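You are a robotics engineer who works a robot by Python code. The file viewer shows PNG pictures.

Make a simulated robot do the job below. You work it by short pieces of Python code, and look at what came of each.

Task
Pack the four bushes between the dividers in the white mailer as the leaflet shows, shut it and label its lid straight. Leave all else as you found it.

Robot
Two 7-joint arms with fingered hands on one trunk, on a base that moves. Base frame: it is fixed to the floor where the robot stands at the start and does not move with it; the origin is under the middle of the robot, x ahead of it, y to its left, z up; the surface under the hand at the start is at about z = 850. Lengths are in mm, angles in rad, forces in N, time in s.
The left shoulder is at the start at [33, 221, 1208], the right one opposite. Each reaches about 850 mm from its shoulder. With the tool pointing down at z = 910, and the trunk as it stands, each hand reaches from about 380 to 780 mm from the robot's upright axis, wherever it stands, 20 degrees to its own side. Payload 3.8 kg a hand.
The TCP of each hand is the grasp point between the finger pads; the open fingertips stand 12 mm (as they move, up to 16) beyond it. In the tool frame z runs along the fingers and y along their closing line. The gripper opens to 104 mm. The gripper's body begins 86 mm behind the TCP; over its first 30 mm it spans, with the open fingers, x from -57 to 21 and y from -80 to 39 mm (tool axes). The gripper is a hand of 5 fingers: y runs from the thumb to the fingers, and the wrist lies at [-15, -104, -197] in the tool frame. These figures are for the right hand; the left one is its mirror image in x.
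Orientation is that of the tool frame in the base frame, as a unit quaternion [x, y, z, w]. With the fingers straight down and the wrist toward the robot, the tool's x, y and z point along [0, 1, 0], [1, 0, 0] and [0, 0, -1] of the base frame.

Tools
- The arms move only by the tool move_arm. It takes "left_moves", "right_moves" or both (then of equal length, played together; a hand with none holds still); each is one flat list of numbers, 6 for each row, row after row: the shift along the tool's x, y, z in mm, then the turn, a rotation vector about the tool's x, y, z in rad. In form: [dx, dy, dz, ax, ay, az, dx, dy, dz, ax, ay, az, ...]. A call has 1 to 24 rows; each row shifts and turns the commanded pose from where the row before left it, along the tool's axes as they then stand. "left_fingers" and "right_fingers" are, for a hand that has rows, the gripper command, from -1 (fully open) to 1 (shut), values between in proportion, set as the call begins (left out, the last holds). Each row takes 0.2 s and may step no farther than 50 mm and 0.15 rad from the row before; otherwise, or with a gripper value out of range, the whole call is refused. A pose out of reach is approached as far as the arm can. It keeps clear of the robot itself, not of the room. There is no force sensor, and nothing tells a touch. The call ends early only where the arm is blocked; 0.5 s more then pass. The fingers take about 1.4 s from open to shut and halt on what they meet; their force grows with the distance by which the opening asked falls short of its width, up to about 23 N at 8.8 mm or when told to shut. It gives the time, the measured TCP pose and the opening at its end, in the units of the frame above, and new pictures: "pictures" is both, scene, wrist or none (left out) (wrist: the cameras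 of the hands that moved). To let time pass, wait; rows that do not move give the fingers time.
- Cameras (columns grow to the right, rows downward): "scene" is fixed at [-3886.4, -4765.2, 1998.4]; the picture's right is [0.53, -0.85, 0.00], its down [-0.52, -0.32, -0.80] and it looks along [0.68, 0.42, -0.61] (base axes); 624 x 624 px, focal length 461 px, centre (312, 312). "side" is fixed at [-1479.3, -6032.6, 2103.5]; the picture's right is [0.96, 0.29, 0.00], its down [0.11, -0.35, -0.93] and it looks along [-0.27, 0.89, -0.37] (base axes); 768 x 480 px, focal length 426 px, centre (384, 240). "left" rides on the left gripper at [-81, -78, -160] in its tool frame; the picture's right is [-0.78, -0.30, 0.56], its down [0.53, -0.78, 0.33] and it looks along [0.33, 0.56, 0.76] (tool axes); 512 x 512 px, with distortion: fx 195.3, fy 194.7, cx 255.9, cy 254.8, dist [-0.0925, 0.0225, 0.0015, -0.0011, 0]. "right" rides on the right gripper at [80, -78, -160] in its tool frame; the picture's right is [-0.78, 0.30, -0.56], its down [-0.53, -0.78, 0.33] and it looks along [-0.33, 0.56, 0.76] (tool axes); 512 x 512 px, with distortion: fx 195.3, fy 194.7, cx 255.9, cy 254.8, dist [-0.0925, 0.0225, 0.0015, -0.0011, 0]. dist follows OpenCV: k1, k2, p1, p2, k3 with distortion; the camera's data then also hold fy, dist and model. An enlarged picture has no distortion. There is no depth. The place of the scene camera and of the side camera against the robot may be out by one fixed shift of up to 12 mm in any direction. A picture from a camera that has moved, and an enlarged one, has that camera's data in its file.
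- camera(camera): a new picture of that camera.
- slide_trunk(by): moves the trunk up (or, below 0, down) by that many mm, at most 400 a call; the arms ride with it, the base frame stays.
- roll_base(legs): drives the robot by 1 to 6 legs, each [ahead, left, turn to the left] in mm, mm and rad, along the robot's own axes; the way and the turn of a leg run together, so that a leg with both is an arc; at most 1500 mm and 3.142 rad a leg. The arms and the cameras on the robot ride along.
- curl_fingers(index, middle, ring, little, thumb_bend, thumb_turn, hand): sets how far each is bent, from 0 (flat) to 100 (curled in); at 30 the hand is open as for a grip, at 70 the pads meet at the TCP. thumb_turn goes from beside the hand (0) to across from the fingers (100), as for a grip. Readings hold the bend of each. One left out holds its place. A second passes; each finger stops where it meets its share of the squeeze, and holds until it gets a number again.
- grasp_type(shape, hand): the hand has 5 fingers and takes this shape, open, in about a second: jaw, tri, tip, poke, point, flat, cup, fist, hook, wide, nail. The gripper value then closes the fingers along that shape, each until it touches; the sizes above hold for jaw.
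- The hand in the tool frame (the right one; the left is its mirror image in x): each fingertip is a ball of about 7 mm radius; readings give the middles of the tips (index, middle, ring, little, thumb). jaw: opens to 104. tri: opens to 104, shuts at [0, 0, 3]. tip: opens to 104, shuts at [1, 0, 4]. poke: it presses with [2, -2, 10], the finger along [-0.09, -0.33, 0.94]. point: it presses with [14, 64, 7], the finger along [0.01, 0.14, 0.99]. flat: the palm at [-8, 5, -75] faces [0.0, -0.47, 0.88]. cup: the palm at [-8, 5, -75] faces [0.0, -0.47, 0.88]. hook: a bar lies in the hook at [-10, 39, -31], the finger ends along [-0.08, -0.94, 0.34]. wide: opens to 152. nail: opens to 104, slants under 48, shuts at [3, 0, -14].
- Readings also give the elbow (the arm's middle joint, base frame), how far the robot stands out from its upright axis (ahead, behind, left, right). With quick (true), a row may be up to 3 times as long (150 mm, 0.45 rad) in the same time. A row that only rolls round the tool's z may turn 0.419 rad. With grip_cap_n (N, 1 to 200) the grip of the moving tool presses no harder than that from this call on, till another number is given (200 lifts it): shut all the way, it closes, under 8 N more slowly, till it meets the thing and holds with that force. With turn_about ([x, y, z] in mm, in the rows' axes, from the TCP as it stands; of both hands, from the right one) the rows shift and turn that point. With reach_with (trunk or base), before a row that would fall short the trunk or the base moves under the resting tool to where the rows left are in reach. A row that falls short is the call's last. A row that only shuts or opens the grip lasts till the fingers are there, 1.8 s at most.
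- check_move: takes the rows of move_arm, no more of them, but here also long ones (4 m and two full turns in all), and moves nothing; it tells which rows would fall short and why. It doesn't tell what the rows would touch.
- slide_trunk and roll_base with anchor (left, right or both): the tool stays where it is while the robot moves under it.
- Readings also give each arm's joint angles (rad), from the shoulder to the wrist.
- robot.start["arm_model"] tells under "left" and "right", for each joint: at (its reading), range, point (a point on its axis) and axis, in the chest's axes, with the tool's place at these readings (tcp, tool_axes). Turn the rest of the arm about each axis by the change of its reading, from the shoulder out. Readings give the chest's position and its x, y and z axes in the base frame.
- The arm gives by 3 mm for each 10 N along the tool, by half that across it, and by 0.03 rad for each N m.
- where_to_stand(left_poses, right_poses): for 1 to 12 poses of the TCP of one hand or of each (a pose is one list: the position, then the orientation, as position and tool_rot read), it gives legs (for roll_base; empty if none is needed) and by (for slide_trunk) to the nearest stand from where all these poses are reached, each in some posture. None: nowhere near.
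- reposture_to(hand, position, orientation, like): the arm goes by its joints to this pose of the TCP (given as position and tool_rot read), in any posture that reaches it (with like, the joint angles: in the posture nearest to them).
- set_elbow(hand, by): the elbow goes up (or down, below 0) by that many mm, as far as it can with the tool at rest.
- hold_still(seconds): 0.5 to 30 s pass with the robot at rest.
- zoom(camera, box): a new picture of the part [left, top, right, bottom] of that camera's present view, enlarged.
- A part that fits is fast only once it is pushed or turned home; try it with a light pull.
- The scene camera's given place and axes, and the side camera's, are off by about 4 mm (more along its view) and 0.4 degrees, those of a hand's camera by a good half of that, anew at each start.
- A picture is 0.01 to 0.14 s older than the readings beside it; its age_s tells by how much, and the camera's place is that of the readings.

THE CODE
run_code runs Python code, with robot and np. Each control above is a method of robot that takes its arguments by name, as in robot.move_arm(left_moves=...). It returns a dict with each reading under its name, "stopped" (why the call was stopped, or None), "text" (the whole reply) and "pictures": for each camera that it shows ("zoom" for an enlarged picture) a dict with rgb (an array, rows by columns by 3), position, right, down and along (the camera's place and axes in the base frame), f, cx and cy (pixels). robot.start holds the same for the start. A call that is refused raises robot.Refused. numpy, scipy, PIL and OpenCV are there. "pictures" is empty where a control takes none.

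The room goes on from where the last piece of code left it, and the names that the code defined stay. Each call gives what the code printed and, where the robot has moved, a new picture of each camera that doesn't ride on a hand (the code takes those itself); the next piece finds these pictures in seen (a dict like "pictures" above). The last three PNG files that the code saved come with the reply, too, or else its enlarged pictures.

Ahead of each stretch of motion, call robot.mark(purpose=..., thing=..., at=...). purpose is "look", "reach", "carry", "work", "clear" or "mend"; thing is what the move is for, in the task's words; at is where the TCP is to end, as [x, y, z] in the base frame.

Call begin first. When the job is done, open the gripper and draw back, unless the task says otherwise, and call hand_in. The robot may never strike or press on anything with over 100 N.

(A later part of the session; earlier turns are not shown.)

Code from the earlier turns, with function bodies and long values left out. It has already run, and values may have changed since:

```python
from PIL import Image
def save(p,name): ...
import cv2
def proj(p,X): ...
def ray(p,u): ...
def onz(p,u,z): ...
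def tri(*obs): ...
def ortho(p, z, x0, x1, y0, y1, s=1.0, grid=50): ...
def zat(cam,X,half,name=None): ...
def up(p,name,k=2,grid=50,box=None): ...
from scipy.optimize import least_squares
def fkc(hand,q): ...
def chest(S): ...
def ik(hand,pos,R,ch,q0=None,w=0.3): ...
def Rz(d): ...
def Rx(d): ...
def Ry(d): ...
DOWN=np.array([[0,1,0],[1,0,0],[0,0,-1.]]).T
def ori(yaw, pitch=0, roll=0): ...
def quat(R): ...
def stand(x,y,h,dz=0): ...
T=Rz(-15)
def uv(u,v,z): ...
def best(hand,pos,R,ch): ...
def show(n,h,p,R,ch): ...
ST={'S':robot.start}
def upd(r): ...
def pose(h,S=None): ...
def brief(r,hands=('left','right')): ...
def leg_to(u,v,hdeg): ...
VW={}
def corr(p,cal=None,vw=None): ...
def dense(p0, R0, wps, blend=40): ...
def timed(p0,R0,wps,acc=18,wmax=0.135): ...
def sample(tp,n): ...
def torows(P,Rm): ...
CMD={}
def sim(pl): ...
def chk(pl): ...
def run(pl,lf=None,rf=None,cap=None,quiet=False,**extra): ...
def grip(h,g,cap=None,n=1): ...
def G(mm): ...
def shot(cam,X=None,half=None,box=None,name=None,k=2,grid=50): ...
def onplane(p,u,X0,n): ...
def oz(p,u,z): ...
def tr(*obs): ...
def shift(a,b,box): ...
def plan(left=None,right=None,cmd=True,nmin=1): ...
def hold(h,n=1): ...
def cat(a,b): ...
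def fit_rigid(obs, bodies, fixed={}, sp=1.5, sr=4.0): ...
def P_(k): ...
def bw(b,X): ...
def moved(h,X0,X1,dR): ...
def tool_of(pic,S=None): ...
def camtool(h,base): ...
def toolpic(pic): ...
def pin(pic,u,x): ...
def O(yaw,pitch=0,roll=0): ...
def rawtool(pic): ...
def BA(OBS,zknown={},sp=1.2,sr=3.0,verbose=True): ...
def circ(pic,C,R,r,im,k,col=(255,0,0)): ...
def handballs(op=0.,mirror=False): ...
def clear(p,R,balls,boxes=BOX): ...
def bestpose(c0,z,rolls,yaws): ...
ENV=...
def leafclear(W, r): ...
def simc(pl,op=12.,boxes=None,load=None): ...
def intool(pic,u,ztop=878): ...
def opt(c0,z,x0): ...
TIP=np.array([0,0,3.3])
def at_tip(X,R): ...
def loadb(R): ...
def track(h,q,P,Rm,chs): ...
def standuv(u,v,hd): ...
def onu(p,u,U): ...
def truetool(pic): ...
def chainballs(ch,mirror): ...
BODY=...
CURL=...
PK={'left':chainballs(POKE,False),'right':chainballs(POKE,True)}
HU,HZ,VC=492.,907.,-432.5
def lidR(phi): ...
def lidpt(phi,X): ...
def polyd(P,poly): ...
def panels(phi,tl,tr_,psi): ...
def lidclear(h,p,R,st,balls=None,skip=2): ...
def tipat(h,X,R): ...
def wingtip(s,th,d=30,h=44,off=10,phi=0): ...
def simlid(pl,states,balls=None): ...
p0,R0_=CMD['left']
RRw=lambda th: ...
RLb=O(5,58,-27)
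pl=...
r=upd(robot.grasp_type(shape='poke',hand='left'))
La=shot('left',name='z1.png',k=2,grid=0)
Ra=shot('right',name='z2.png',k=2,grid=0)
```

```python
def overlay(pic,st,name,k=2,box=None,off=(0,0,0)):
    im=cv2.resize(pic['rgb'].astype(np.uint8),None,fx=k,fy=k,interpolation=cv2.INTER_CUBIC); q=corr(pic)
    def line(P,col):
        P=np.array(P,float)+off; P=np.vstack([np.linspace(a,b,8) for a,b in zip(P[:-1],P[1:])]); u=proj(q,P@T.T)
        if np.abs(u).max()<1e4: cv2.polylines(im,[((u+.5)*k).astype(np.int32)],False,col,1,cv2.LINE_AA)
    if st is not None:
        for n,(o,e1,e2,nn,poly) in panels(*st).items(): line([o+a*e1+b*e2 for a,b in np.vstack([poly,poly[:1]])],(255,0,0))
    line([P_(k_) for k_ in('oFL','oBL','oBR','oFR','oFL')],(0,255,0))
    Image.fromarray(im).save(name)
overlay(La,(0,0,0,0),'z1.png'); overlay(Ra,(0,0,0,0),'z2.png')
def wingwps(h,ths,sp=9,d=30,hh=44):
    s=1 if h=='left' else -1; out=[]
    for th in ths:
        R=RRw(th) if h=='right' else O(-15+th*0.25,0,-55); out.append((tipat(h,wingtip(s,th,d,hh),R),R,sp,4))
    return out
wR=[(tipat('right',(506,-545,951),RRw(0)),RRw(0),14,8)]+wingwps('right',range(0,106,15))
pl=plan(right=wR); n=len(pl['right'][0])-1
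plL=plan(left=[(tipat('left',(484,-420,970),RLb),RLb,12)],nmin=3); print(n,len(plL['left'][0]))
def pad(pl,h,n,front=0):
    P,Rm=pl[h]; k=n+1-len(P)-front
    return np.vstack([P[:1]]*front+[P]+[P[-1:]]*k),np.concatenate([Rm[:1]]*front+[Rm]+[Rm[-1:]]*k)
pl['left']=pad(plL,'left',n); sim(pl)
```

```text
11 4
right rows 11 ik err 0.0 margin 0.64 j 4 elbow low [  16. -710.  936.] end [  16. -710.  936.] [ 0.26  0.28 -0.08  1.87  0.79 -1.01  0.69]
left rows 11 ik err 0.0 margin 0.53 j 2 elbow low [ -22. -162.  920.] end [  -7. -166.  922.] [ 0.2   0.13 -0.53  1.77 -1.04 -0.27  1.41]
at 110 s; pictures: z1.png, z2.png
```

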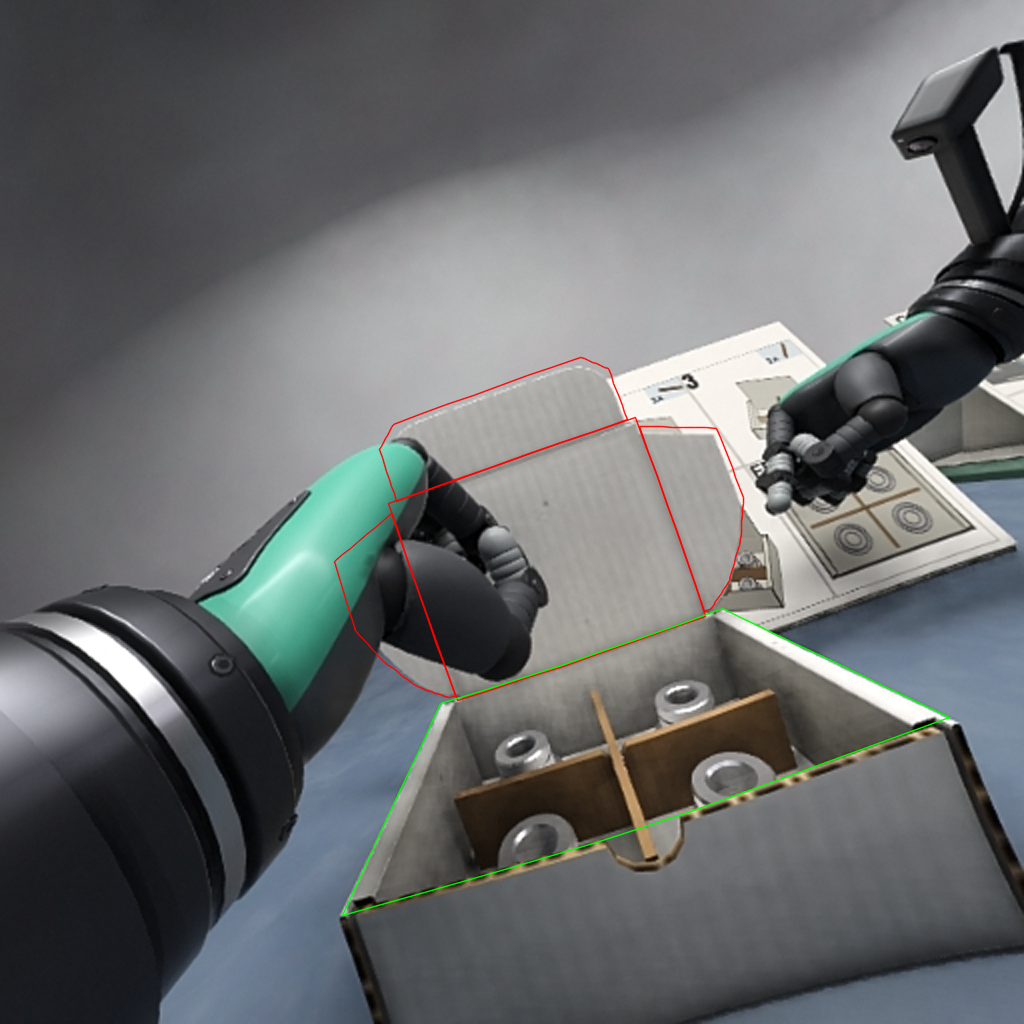

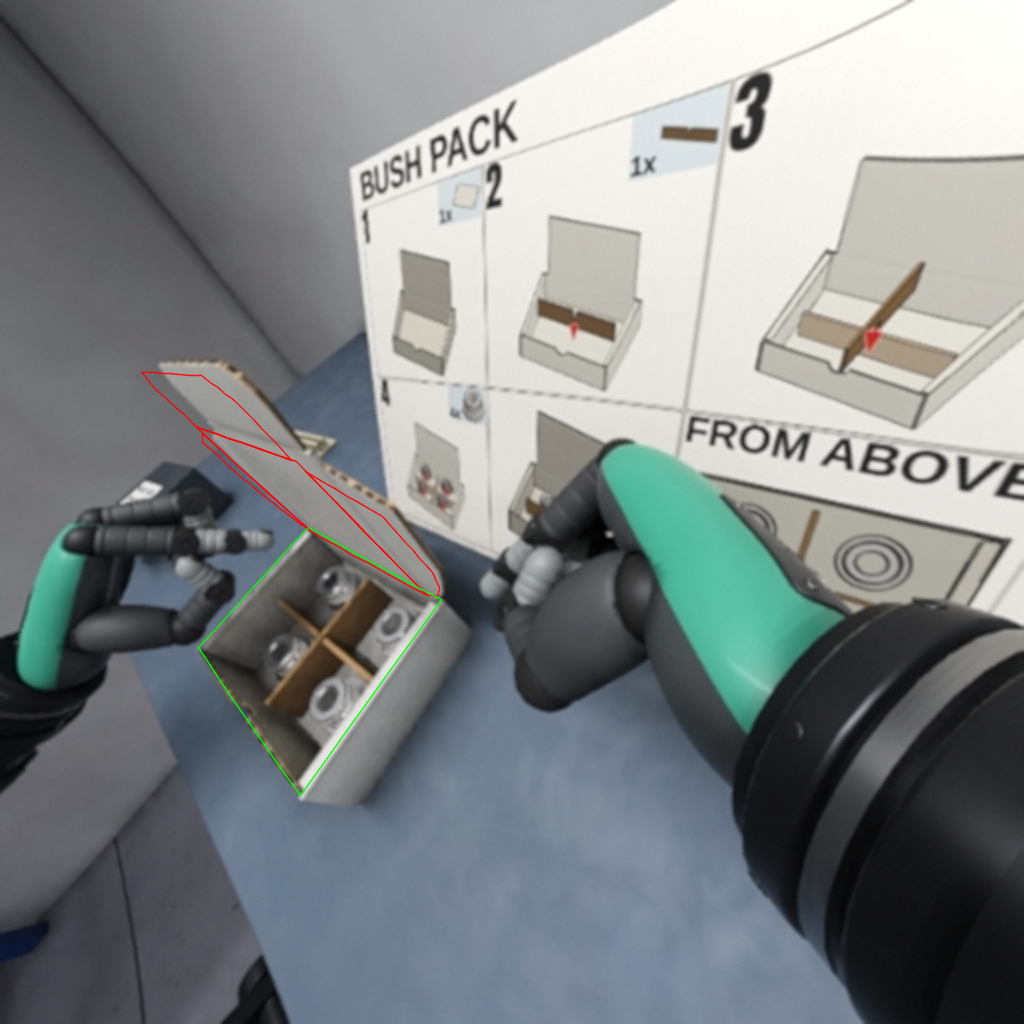

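```python
wR=[(tipat('right',(510,-548,951),RRw(0)),RRw(0),14,8)]+wingwps('right',range(0,106,15),sp=8)
pl=plan(right=wR); n=len(pl['right'][0])-1
plL=plan(left=[(tipat('left',(485,-420,971),RLb),RLb,12)],nmin=3); pl['left']=pad(plL,'left',n)
robot.mark(purpose='work',thing='right wing of the lid',at=pl['right'][0][-1].tolist())
run(pl)
La=shot('left',box=[190,130,460,400]); Ra=shot('right',box=[50,140,330,420])
overlay(La,(0,0,105,0),'z1.png'); overlay(Ra,(0,0,105,0),'z2.png')
```

```text
right rows 12 err uvz [-0.5 -1.  -0. ] rot err deg [ 0.03 -0.12 -0.08]
left rows 12 err uvz [-0.5 -0.5 -1.1] rot err deg [ 0.1   0.26 -0.43]
t 112.5 stopped None base [-203.5, -369.1, -0.25] chest [-208.3, -370.4, 1211.0]
  right xyz [ 306.9 -618.2  950.9] uvz [ 456.4 -517.7  950.9] gap 0.5 elbow uv [  14. -720.  939.] q [ 0.26  0.31 -0.1   1.87  0.8  -0.99  0.72]
  left xyz [ 356.7 -526.7  968.9] uvz [ 480.9 -416.4  968.9] gap 0.3 elbow uv [   1. -148.  925.] q [ 0.24  0.19 -0.58  1.77 -1.06 -0.32  1.5 ]
at 112 s; pictures: scene, side, z1.png, z2.png
```

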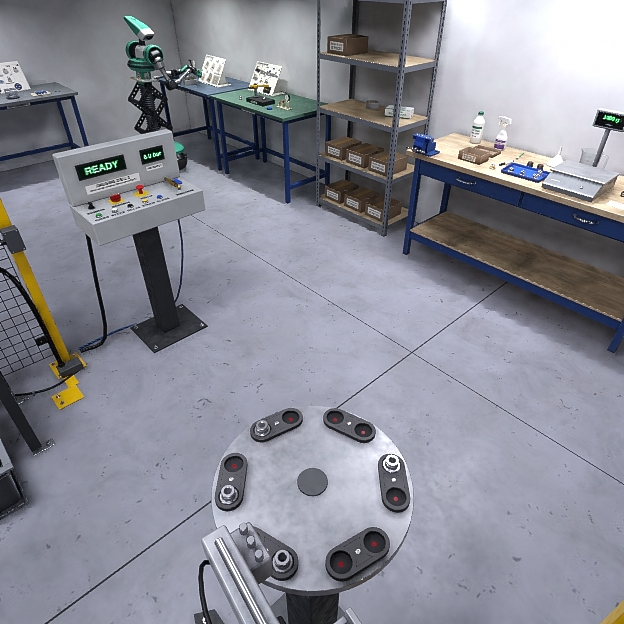

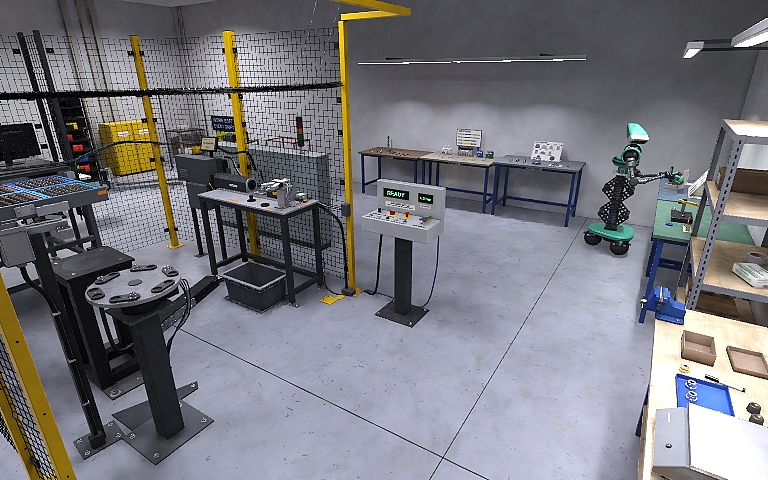

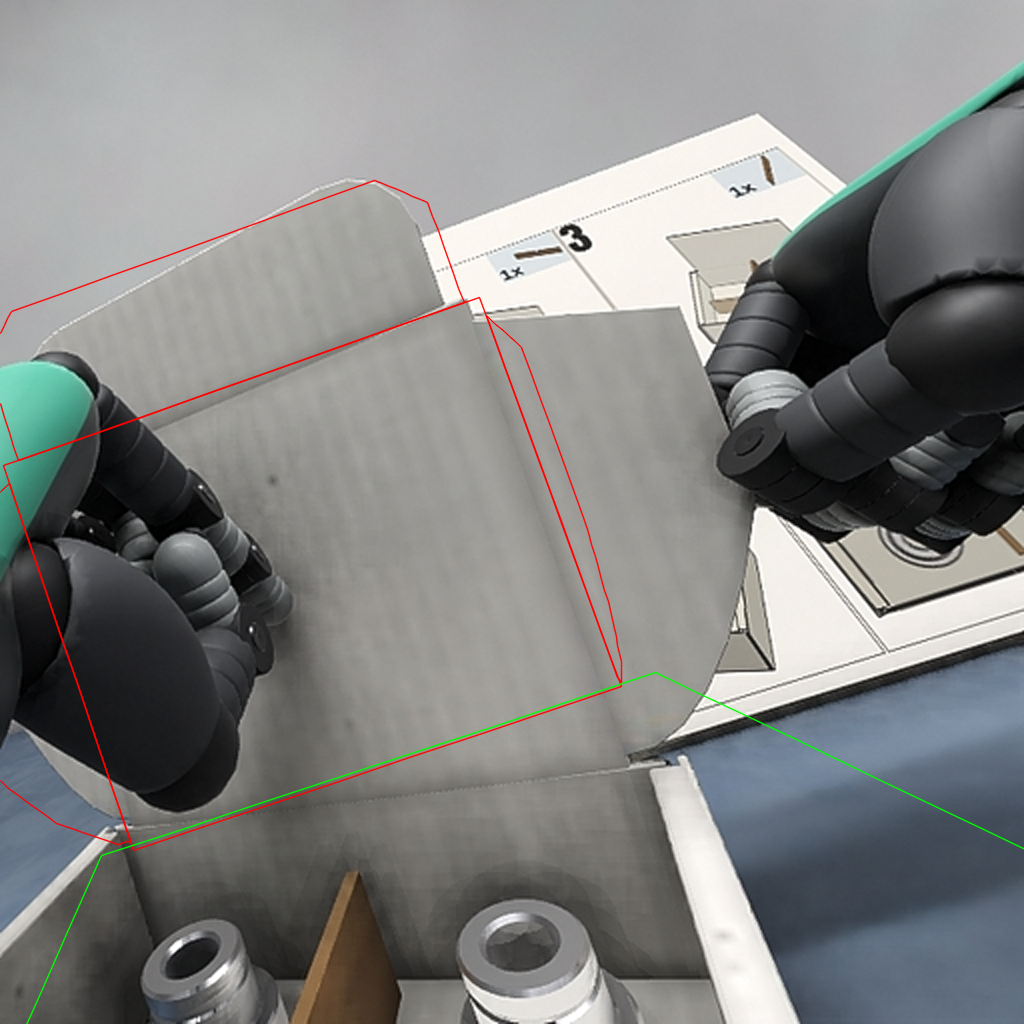

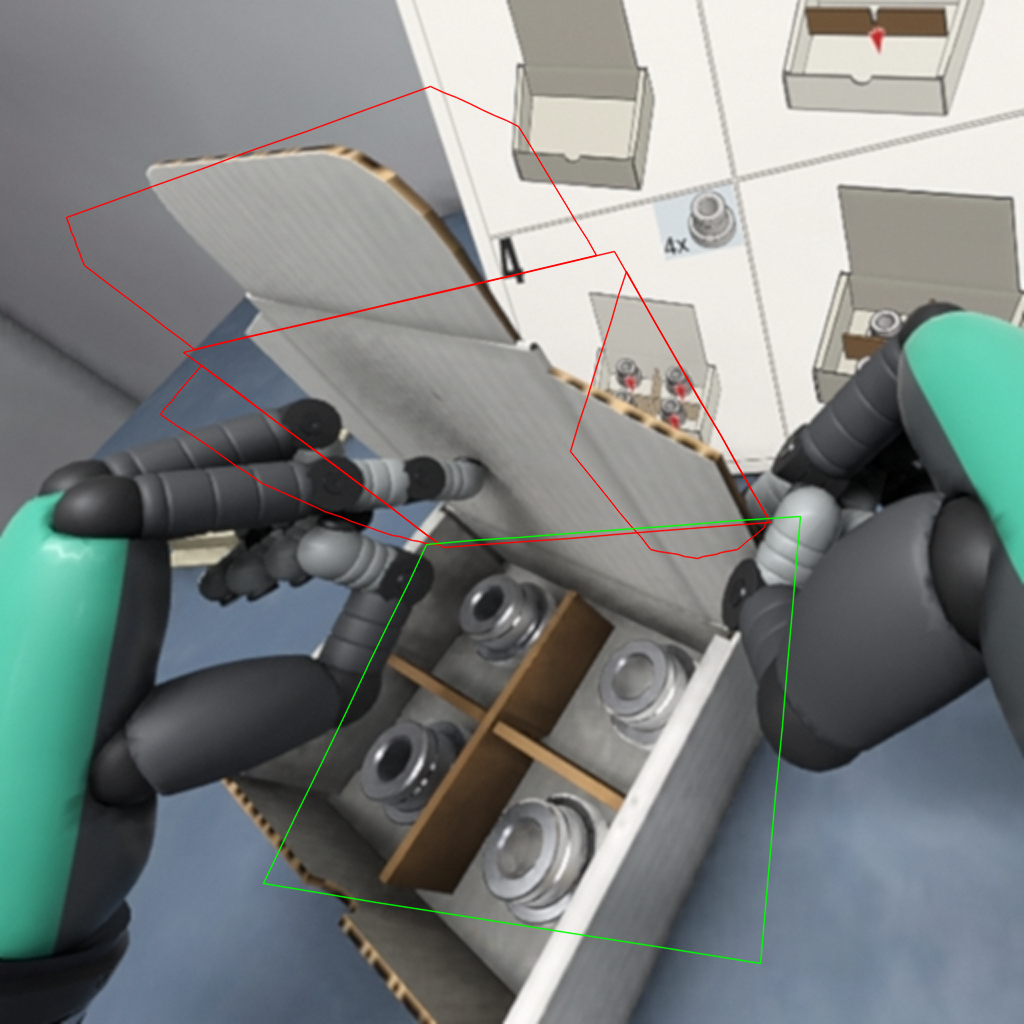

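```python
La=shot('left',name='z1.png',k=2,grid=50); Ra=shot('right',name='z2.png',k=2,grid=50); Sc=shot('scene',uv(430,-440,950),14,name='z3.png',k=1.4,grid=0)
```

```text
at 112 s; pictures: z1.png, z2.png, z3.png
```

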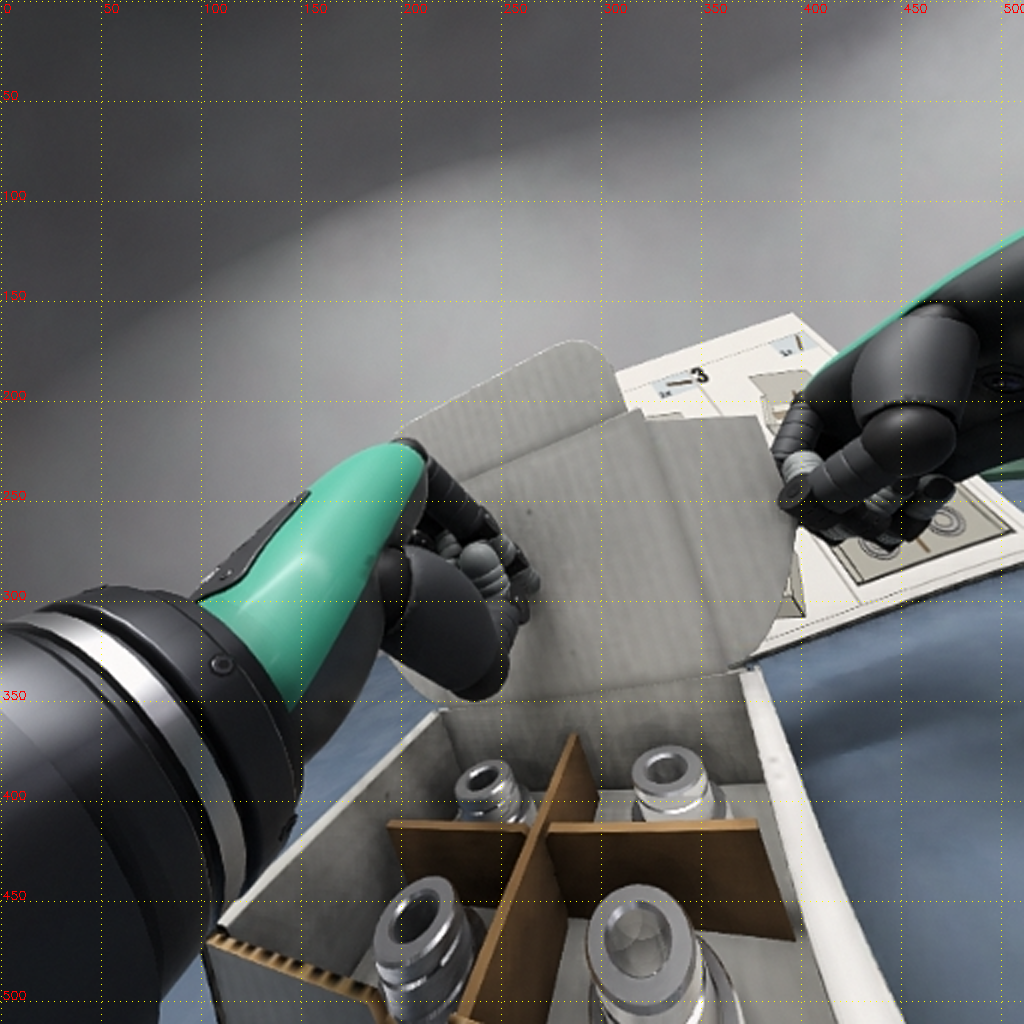

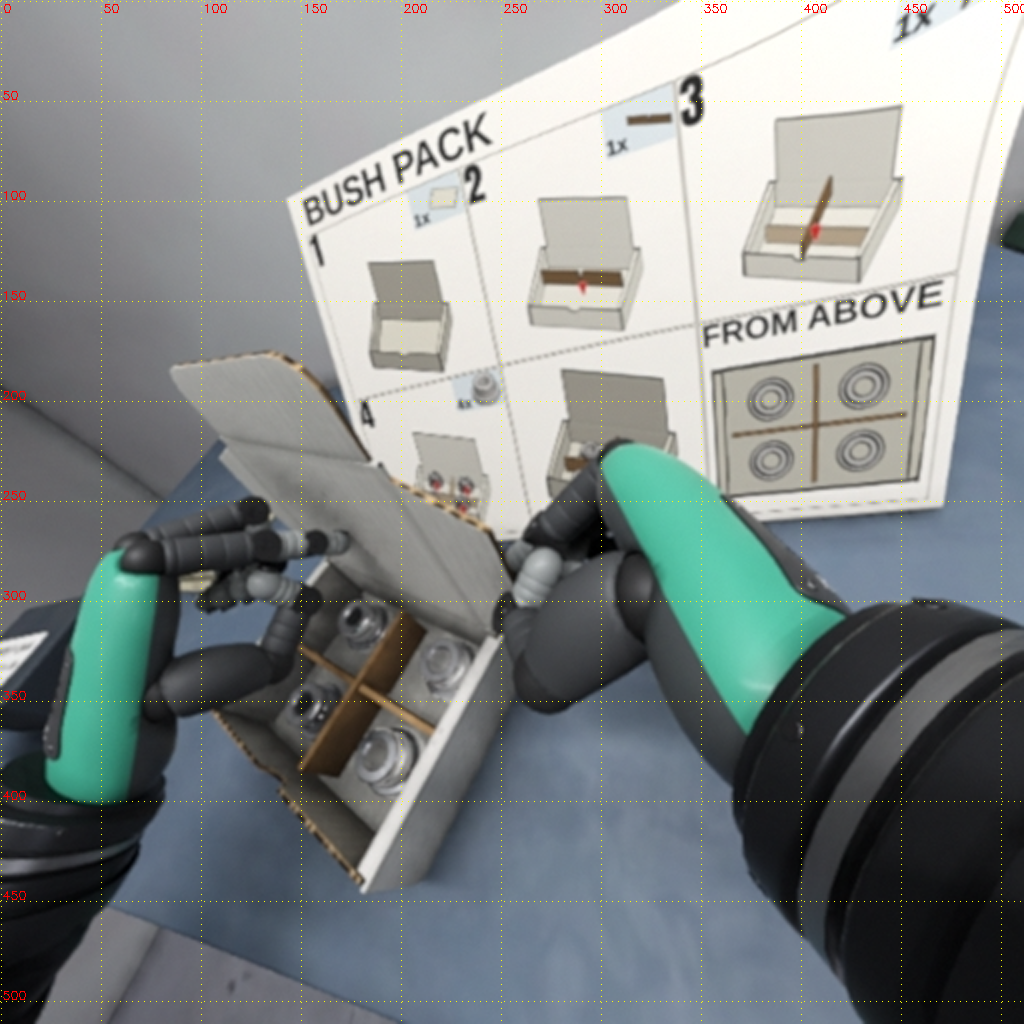

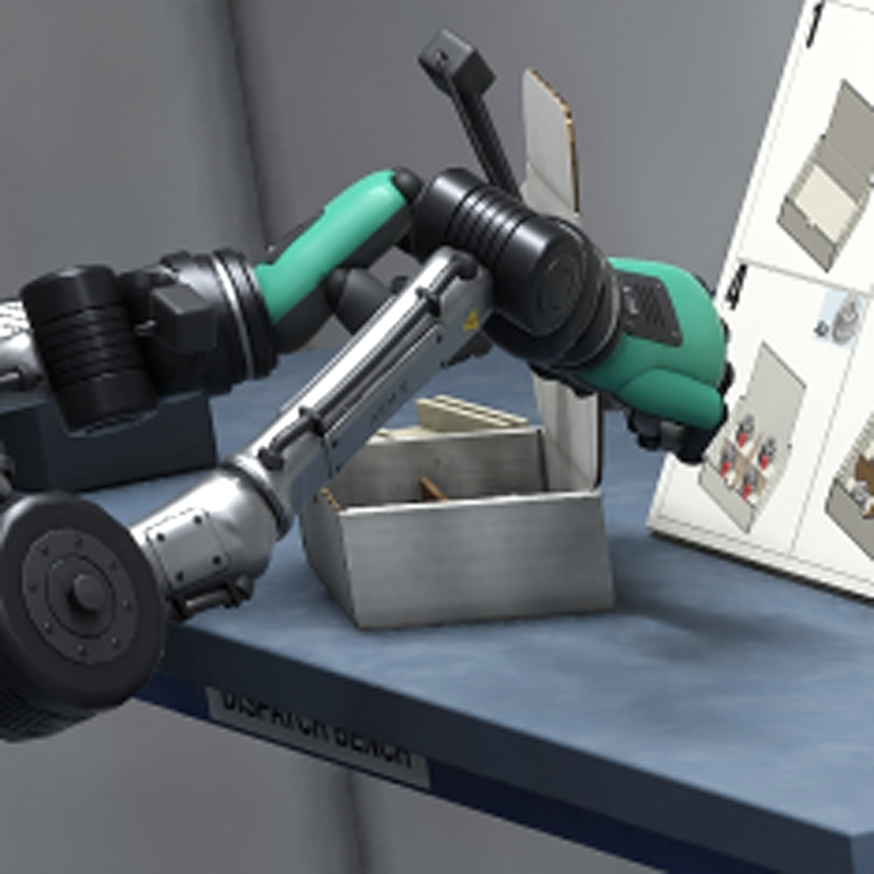

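```python
BP={'c':np.array([429.3,-432.5]),'yaw':0.}
def bR(bp=None): return Rz((bp or BP)['yaw'])
def b2w(X,bp=None):
    bp=bp or BP; return bR(bp)@np.asarray(X,float)+np.r_[bp['c'],0]
HA=62.7
def lidloc(phi,X): return np.array([HA,0,HZ])+lidR(phi)@np.asarray(X,float)
def mpt(name,st):
    phi,tl,tr_,psi=st
    if isinstance(name,tuple):
        if name[0]=='box': return np.array(name[1:],float)
        if name[0]=='lid': return lidloc(phi,[name[3] if len(name)>3 else 0,name[1],name[2]])
        if name[0] in('wL','wR'):
            s=1 if name[0]=='wL' else -1; a=np.radians(tl if s>0 else tr_); d,h=name[1:3]; off=name[3] if len(name)>3 else 0
            return lidloc(phi,[-d*np.sin(a)+off*np.cos(a),s*(78+d*np.cos(a)+off*np.sin(a)),h])
        if name[0]=='flap':
            a=np.radians(psi); b,d=name[1:3]; off=name[3] if len(name)>3 else 0
            return lidloc(phi,[-d*np.sin(a)+off*np.cos(a),b,124+d*np.cos(a)+off*np.sin(a)])
    return np.array({'oFL':(-64.5,89.3,906.3),'oFR':(-64.5,-89.3,906.3),'oBL':(65,89.3,906.8),'oBR':(65,-89.3,906.8),'nR':(-62,-10.3,905.8),'nL':(-62,10.3,905.8)}[name])
WING=np.array([(0,3),(4,3),(20,14),(33,34),(43,58),(43,102),(0,118)],float)
def panels(phi,tl,tr_,psi):
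    st=(phi,tl,tr_,psi); out={}
    for n,poly,f in [('lid',np.array([(-78,0),(78,0),(78,124),(-78,124.)]),lambda a,b,o:('lid',a,b,o)),('wL',WING,lambda a,b,o:('wL',a,b,o)),('wR',WING,lambda a,b,o:('wR',a,b,o)),
                     ('flap',np.array([(-73,0),(73,0),(73,32),(61,44),(-61,44),(-73,32.)]),lambda a,b,o:('flap',a,b,o))]:
        o=b2w(mpt(f(0,0,0),st)); out[n]=(o,b2w(mpt(f(1,0,0),st))-o,b2w(mpt(f(0,1,0),st))-o,b2w(mpt(f(0,0,1),st))-o,poly)
    return out
def overlay(pic,st,name,k=2,grid=0):
    im=cv2.resize(pic['rgb'].astype(np.uint8),None,fx=k,fy=k,interpolation=cv2.INTER_CUBIC); q=corr(pic)
    def line(P,col):
        P=np.array(P,float); P=np.vstack([np.linspace(a,b,8) for a,b in zip(P[:-1],P[1:])]); u=proj(q,P@T.T)
        for a,b in zip(u[:-1],u[1:]):
            if max(np.abs(a).max(),np.abs(b).max())<3e3: cv2.line(im,tuple(((a+.5)*k).astype(int).tolist()),tuple(((b+.5)*k).astype(int).tolist()),col,1,cv2.LINE_AA)
    if st is not None:
        for n,(o,e1,e2,nn,poly) in panels(*st).items(): line([o+a*e1+b*e2 for a,b in np.vstack([poly,poly[:1]])],(255,0,0))
    line([b2w(mpt(k_,(0,0,0,0))) for k_ in('oFL','oBL','oBR','oFR','oFL')],(0,255,0))
    if grid:
        for x in range(0,im.shape[1]//int(k),grid): im[::8,int((x+.5)*k)]=(255,255,0); cv2.putText(im,str(x),(int(x*k)+2,12),0,0.4,(255,0,0),1)
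        for y in range(0,im.shape[0]//int(k),grid): im[int((y+.5)*k),::8]=(255,255,0); cv2.putText(im,str(y),(2,int(y*k)-2),0,0.4,(255,0,0),1)
    Image.fromarray(im).save(name)
LS=[0.,0,0,0]
def fitbox(obs,st0=None,sig=(40,60,60,60),bsig=(40,40,30),sp=1.3,sr=3.):
    st0=np.array(LS if st0 is None else st0,float); views=sorted({o[0]['view'] for o in obs}); x0=np.r_[BP['c'],BP['yaw'],st0]
    def f(x):
        vw={v:x[7+6*i:13+6*i] for i,v in enumerate(views)}; bp={'c':x[:2],'yaw':x[2]}; res=[]
        for p,u,n in obs:
            q=corr(p,None,vw); W=T@b2w(mpt(n,x[3:7]),bp); dist=(W-q['position'])@q['along']
            res+=list((proj(q,W)[0]-u)/np.hypot(0.8,1.0*q['f']/max(dist,30)))
        for v in views: res+=list(vw[v]/[sp,sp,sp,sr,sr,sr])
        return np.r_[res,(x[:7]-x0)/np.r_[bsig,sig]]
    s=least_squares(f,np.r_[x0,np.zeros(6*len(views))],loss='soft_l1'); x=s.x
    BP.update(c=x[:2].copy(),yaw=float(x[2])); LS[:]=x[3:7].tolist(); VW.update({v:x[7+6*i:13+6*i] for i,v in enumerate(views)})
    print('res',np.abs(s.fun[:2*len(obs)]).reshape(-1,2).max(1).round(1)); print('box',x[:3].round(1),'phi,wL,wR,flap',x[3:7].round(1),[x[7+6*i:13+6*i].round(1).tolist() for i in range(len(views))])
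BP['yaw']=-25
obs=[(La,(220,353.5),'oBL'),(La,(378,332),'oBR'),(La,(103,466),'oFL'),(La,(320,204),('lid',-78,124)),(La,(378,208),('wR',43,102)),(La,(323,209),('wR',0,118)),
(Ra,(251,317),'oBR'),(Ra,(182,445),'oFR'),(Ra,(162,280),'oBL'),(Ra,(190,232),('lid',-78,124)),(Ra,(246,265),('wR',43,102)),(Ra,(111,220),('lid',78,124))]
fitbox(obs)
overlay(La,LS,'z1.png'); overlay(Ra,LS,'z2.png')
print('L tip',(T.T@(pose('left')[0]+pose('left')[1]@np.array(ST['S']['left_fingertips'][0]))).round(1),ST['S']['left_bend'],'R tip',(T.T@(pose('right')[0]+pose('right')[1]@np.array(ST['S']['right_fingertips'][0]))).round(1),ST['S']['right_bend'])
```

```text
res [2.4 0.6 0.1 0.4 0.6 0.3 0.6 0.3 0.9 0.4 0.5 1. ]
box [ 424.8 -396.3  -22.4] phi,wL,wR,flap [-6.3 -0.  -0.   0. ] [[-0.6, -1.4, -0.9, 0.3, -0.8, -0.6], [0.1, -1.6, -0.0, 2.1, 0.2, 0.8]]
L tip [ 482.6 -419.9  967. ] [71.0, 93.0, 95.0, 96.0, 100.0, 100.0] R tip [ 456.6 -514.5  951.1] [71.0, 93.0, 95.0, 96.0, 100.0, 100.0]
at 112 s; pictures: z1.png, z2.png
```

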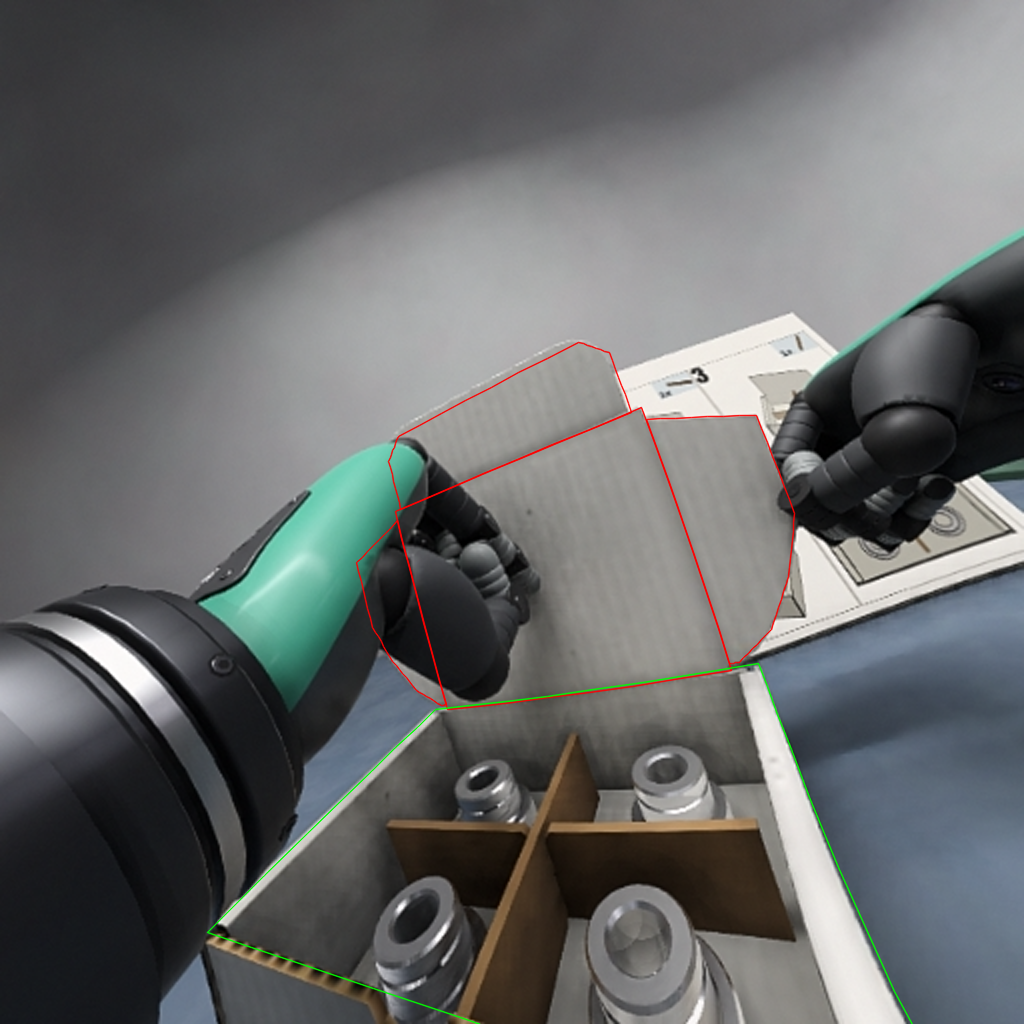

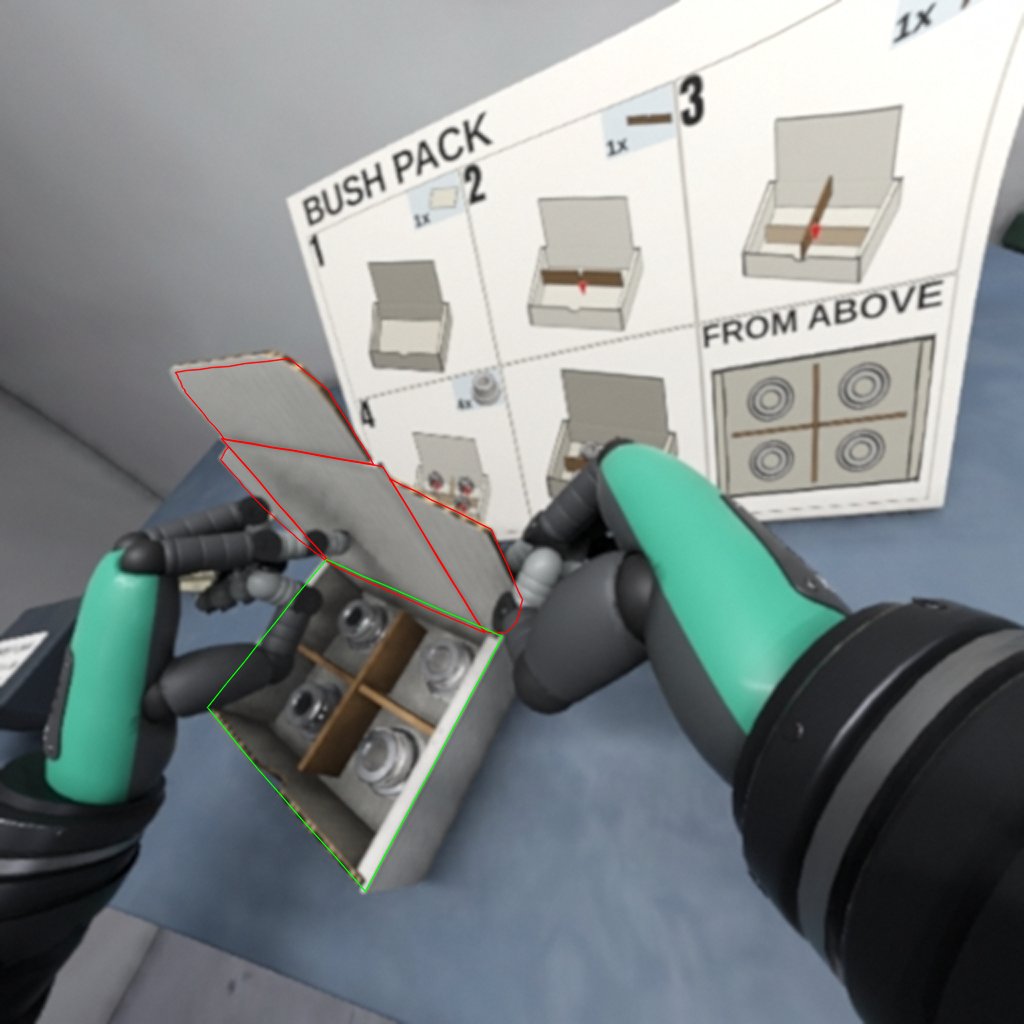

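```python
LW={'front':((-64.8,-89,850),(-61.8,89,906)),'back':((62.2,-89,850),(65.2,89,906)),'left':((-64.8,79.5,850),(65.2,89.3,906.5)),'right':((-64.8,-89.3,850),(65.2,-80.5,906.5)),'A':((-.6,-73.5,853),(3.4,73.5,890)),'B':((-54.6,-2,853),(57.4,2,890))}
def lidclear(h,p,R,st,balls=None,skip=2,lim=12):
    b=PK[h] if balls is None else balls; W=b[:,:3]@(T.T@R).T+T.T@p; out={}
    for n,(o,e1,e2,nn,poly) in panels(*st).items():
        D=W-o; d=np.hypot(polyd(np.c_[D@e1,D@e2],poly),np.maximum(np.abs(D@nn-1.5)-1.5,0))-b[:,3]
        i=int(d.argmin()); out[n]=(round(float(d[i]),1),NAMES[min(i//15,5)]+str(i%15))
    Tb=T@bR(); pb=bR().T@(T.T@p-np.r_[BP['c'],0])
    for k,v in clear(pb,T@Tb.T@R,b,LW).items(): out[k]=(round(float(v),1),'')
    for k,v in clear(T.T@p,R,b,ENV).items(): out[k]=(round(float(v),1),'')
    out['leaflet']=(round(float(leafclear(W,b[:,3])),1),'')
    return {k:v for k,v in out.items() if v[0]<lim}
NAMES=['idx','thb','mid','ring','lit','body']
print(lidclear('right',*pose('right'),LS)); print(lidclear('left',*pose('left'),LS))
b=PK['right'][15:30]; o,e1,e2,nn,poly=panels(*LS)['wR']; D=b[:,:3]@(T.T@pose('right')[1]).T+T.T@pose('right')[0]-o; print(np.c_[D@e1,D@e2,D@nn,b[:,3]].round(0)[[0,2,4,7]])
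def triballs(gap,h):
    g=gap/2; k=min(g,12)/12
    idx=[((-8.5,7+g,3.6),7.2),((-8.5,10.6+g+3.5*k,-10),8.5),((-8.5,20+g*1.1,-32),10),((-8,33,-72),11)]
    thb=[((0,-7-g,2.8),7.5),((0,-18-g*1.02,-16.5),10),((0,-33-g*.55,-52),12.5),((0,-45,-100),19)]
    mid=[((9,7+g,4),7.2),((9.5,19+g,-6),8.5),((10,36+g*.7,-25),10),((11,36,-70),11)]
    return chainballs([idx,thb,mid]+CURL[1:]+BODY,h=='right')
def OB(yaw,pitch=0,roll=0,bp=None): return O(yaw+(bp or BP)['yaw'],pitch,roll)
def wingpose(h,th,yaw,phi=0,d=26,hh=74,roll=50,off=1.5,bp=None):
    s=1 if h=='left' else -1; R=T@bR(bp)@lidR(phi)@Rz(s*yaw)@Rx(-s*roll)@DOWN
    X=T@b2w(mpt(('wL' if s>0 else 'wR',d,hh,off),(phi,th,th,0)),bp); return X-R@TIP,R
def handgap(a,b,ba,bb): return round(float(np.min(np.linalg.norm((ba[:,:3]@a[1].T+a[0])[:,None]-(bb[:,:3]@b[1].T+b[0])[None],axis=2)-ba[:,3][:,None]-bb[:,3][None])),1)
ch=chest(ST['S'])
for h in('left','right'):
    for d in (26,85):
        p,R=wingpose(h,0,0,-6,d); q,e,el=ik(h,p,R,ch,ST['S'][h+'_joint angles']); print(h,d,lidclear(h,p,R,LS,triballs(30 if d<50 else 104,h)),round(e,1),q.round(2))
```

```text
{'lid': (11.1, 'idx0'), 'wR': (-8.1, 'thb3')}
{'lid': (-1.8, 'idx0')}
[[ 46.  77.  10.   8.]
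 [ 45.  72.   2.   9.]
 [ 43.  66.  -5.  10.]
 [ 57.  70. -18.  11.]]
left 26 {} 0.0 [ 1.16  0.41 -0.78  0.87  1.71 -1.18  0.05]
left 85 {} 0.0 [ 1.25  0.27 -0.44  0.49  1.44 -1.36 -0.18]
right 26 {} 0.0 [ 0.31  0.26 -0.11  2.02  0.5  -1.25  1.04]
right 85 {} 0.0 [ 0.21  0.37  0.02  2.09  0.66 -1.24  0.98]
at 112 s; pictures: none, as the robot has not moved
```

```python
def simlid(pl,states,balls=None,bps=None):
    sim(pl); keep=dict(BP)
    for h,(P,Rm) in pl.items():
        w={}
        for i,(p,R) in enumerate(zip(P,Rm)):
            t=i/(len(P)-1); st=states(t) if callable(states) else states
            if bps: BP.update(bps(t))
            for k,v in lidclear(h,p,R,st,None if balls is None else balls.get(h)).items():
                if v[0]<w.get(k,(99,))[0]: w[k]=v+(i,)
        print(h,'near:',w)
    BP.update(keep)
    if len(pl)==2:
        bl=(balls or PK).get('left',PK['left']); br=(balls or PK).get('right',PK['right'])
        print('hand gap',min(handgap((a,b),(c,d),bl,br) for a,b,c,d in zip(*pl['left'],*pl['right'])))
def bvec(a,b,z): return T@bR()@np.array([a,b,z],float)
def bpos(a,b,z): return T@b2w((a,b,z))
pR,RR=CMD['right']; pL,RL=CMD['left']
preR=wingpose('right',0,0,-6,72); preL=wingpose('left',0,0,-6,72)
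pl=plan(right=[(pR+bvec(3,-30,5),RR,15,12),(preR[0],preR[1],25)],
        left=[(bpos(25,25,975),OB(15,45,-35),35,25),(bpos(25,140,985),OB(5,12,-48),40,30),(preL[0],preL[1],30)])
simlid(pl,LS)
for h,pr in(('left',preL),('right',preR)): print(lidclear(h,*pr,LS,triballs(104,h),lim=25))
```

```text
left rows 12 ik err 0.0 margin 0.28 j 7 elbow low [  10. -128.  932.] end [ 209.  -95. 1199.] [ 1.69  0.4  -2.24  0.61  0.06  1.04  2.72]
right rows 12 ik err 0.0 margin 0.44 j 4 elbow low [  16. -720.  939.] end [   8. -734.  942.] [ 0.23  0.36 -0.02  2.08  0.63 -1.24  1.01]
left near: {'lid': (-2.0, 'idx0', 0)}
right near: {'lid': (10.1, 'idx0', 0), 'wR': (-8.6, 'thb2', 0)}
hand gap 83.7
{}
{}
at 112 s; pictures: none, as the robot has not moved
```

```python
preL=wingpose('left',0,0,-6,72,roll=45); preR=wingpose('right',0,0,-6,72,roll=45)
pl=plan(right=[(pR+bvec(3,-30,5),RR,15,12),(preR[0],preR[1],25)],
        left=[(bpos(10,25,972),OB(20,28,-18),35,25),(bpos(15,135,980),OB(10,2,-30),40,30),(preL[0],preL[1],30)])
simlid(pl,LS); chk(pl)
```

```text
left rows 12 ik err 0.0 margin 0.49 j 4 elbow low [  13. -129.  933.] end [ 194. -107. 1107.] [ 1.2   0.33 -0.57  0.7   1.47 -1.31 -0.08]
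right rows 12 ik err 0.0 margin 0.44 j 4 elbow low [  16. -720.  939.] end [  22. -739.  948.] [ 0.28  0.38 -0.06  2.07  0.58 -1.31  1.02]
left near: {'lid': (-2.0, 'idx0', 0)}
right near: {'lid': (10.1, 'idx0', 0), 'wR': (-8.6, 'thb2', 0)}
hand gap 83.7
every row is in reach
left fingertips at the last pose, as now bent (base frame): [[453.0, -417.0, 981.0], [479.0, -383.0, 1009.0], [487.0, -368.0, 1004.0], [494.0, -356.0, 999.0], [471.0, -396.0, 1015.0]]
right fingertips at the last pose, as now bent (base frame): [[275.0, -655.0, 983.0], [249.0, -689.0, 1011.0], [235.0, -700.0, 1005.0], [225.0, -709.0, 1001.0], [257.0, -677.0, 1017.0]]
at 112 s; pictures: scene, side
```

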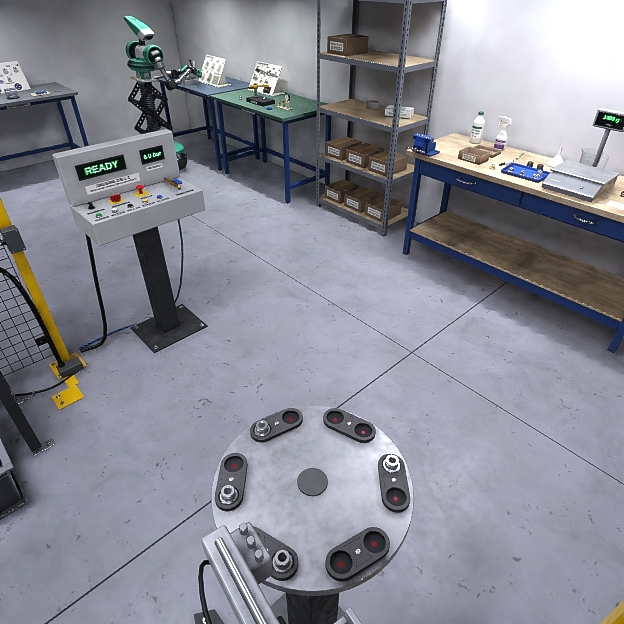

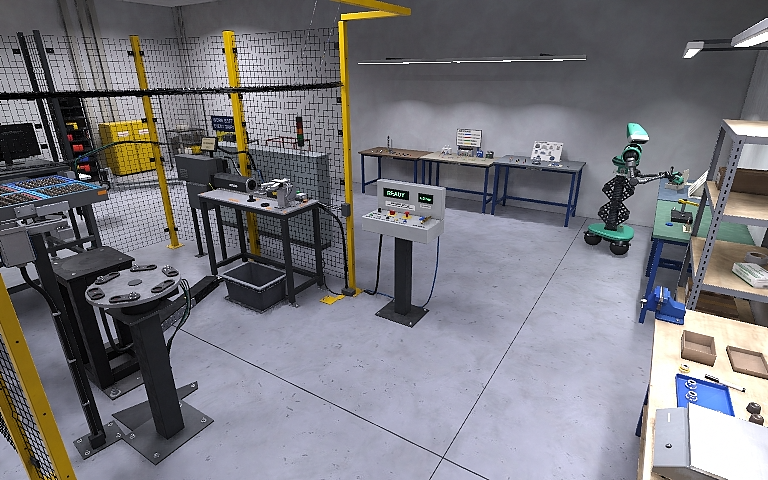

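```python
robot.mark(purpose='mend',thing='wings of the lid',at=preR[0].tolist())
run(pl)
r=upd(robot.grasp_type(shape='tri',hand='left')); r=upd(robot.grasp_type(shape='tri',hand='right')); print(r['left_fingertips'],r['right_fingertips'])
La=shot('left'); Ra=shot('right'); overlay(La,LS,'z1.png',grid=50); overlay(Ra,LS,'z2.png',grid=50)
```

```text
left rows 12 err uvz [-1.8  1.1  1.4] rot err deg [-0.3  -0.01 -0.32]
right rows 12 err uvz [0.2 0.8 1. ] rot err deg [-0.17 -0.19 -0.29]
t 115.5 stopped None base [-203.5, -369.1, -0.25] chest [-208.4, -369.9, 1210.9]
  left xyz [ 456.1 -413.9  984.2] uvz [ 547.7 -281.7  984.2] gap 0.3 elbow uv [ 191.  -99. 1114.] q [ 1.22  0.36 -0.66  0.69  1.57 -1.29 -0.09]
  right xyz [ 273.1 -656.9  983.8] uvz [ 433.8 -563.8  983.8] gap 0.5 elbow uv [  24. -738.  949.] q [ 0.29  0.38 -0.07  2.07  0.58 -1.31  1.03]
[[-9.1, 58.7, 2.3], [9.1, 59.0, 4.5], [24.8, -7.0, -55.3], [37.2, -8.7, -61.3], [-0.4, -59.8, 1.9]] [[6.6, 51.5, 5.1], [-9.5, 55.2, 4.2], [-25.8, -6.4, -54.7], [-37.2, -9.3, -60.4], [-0.1, -57.4, 1.4]]
at 117 s; pictures: scene, side, z1.png, z2.png
```

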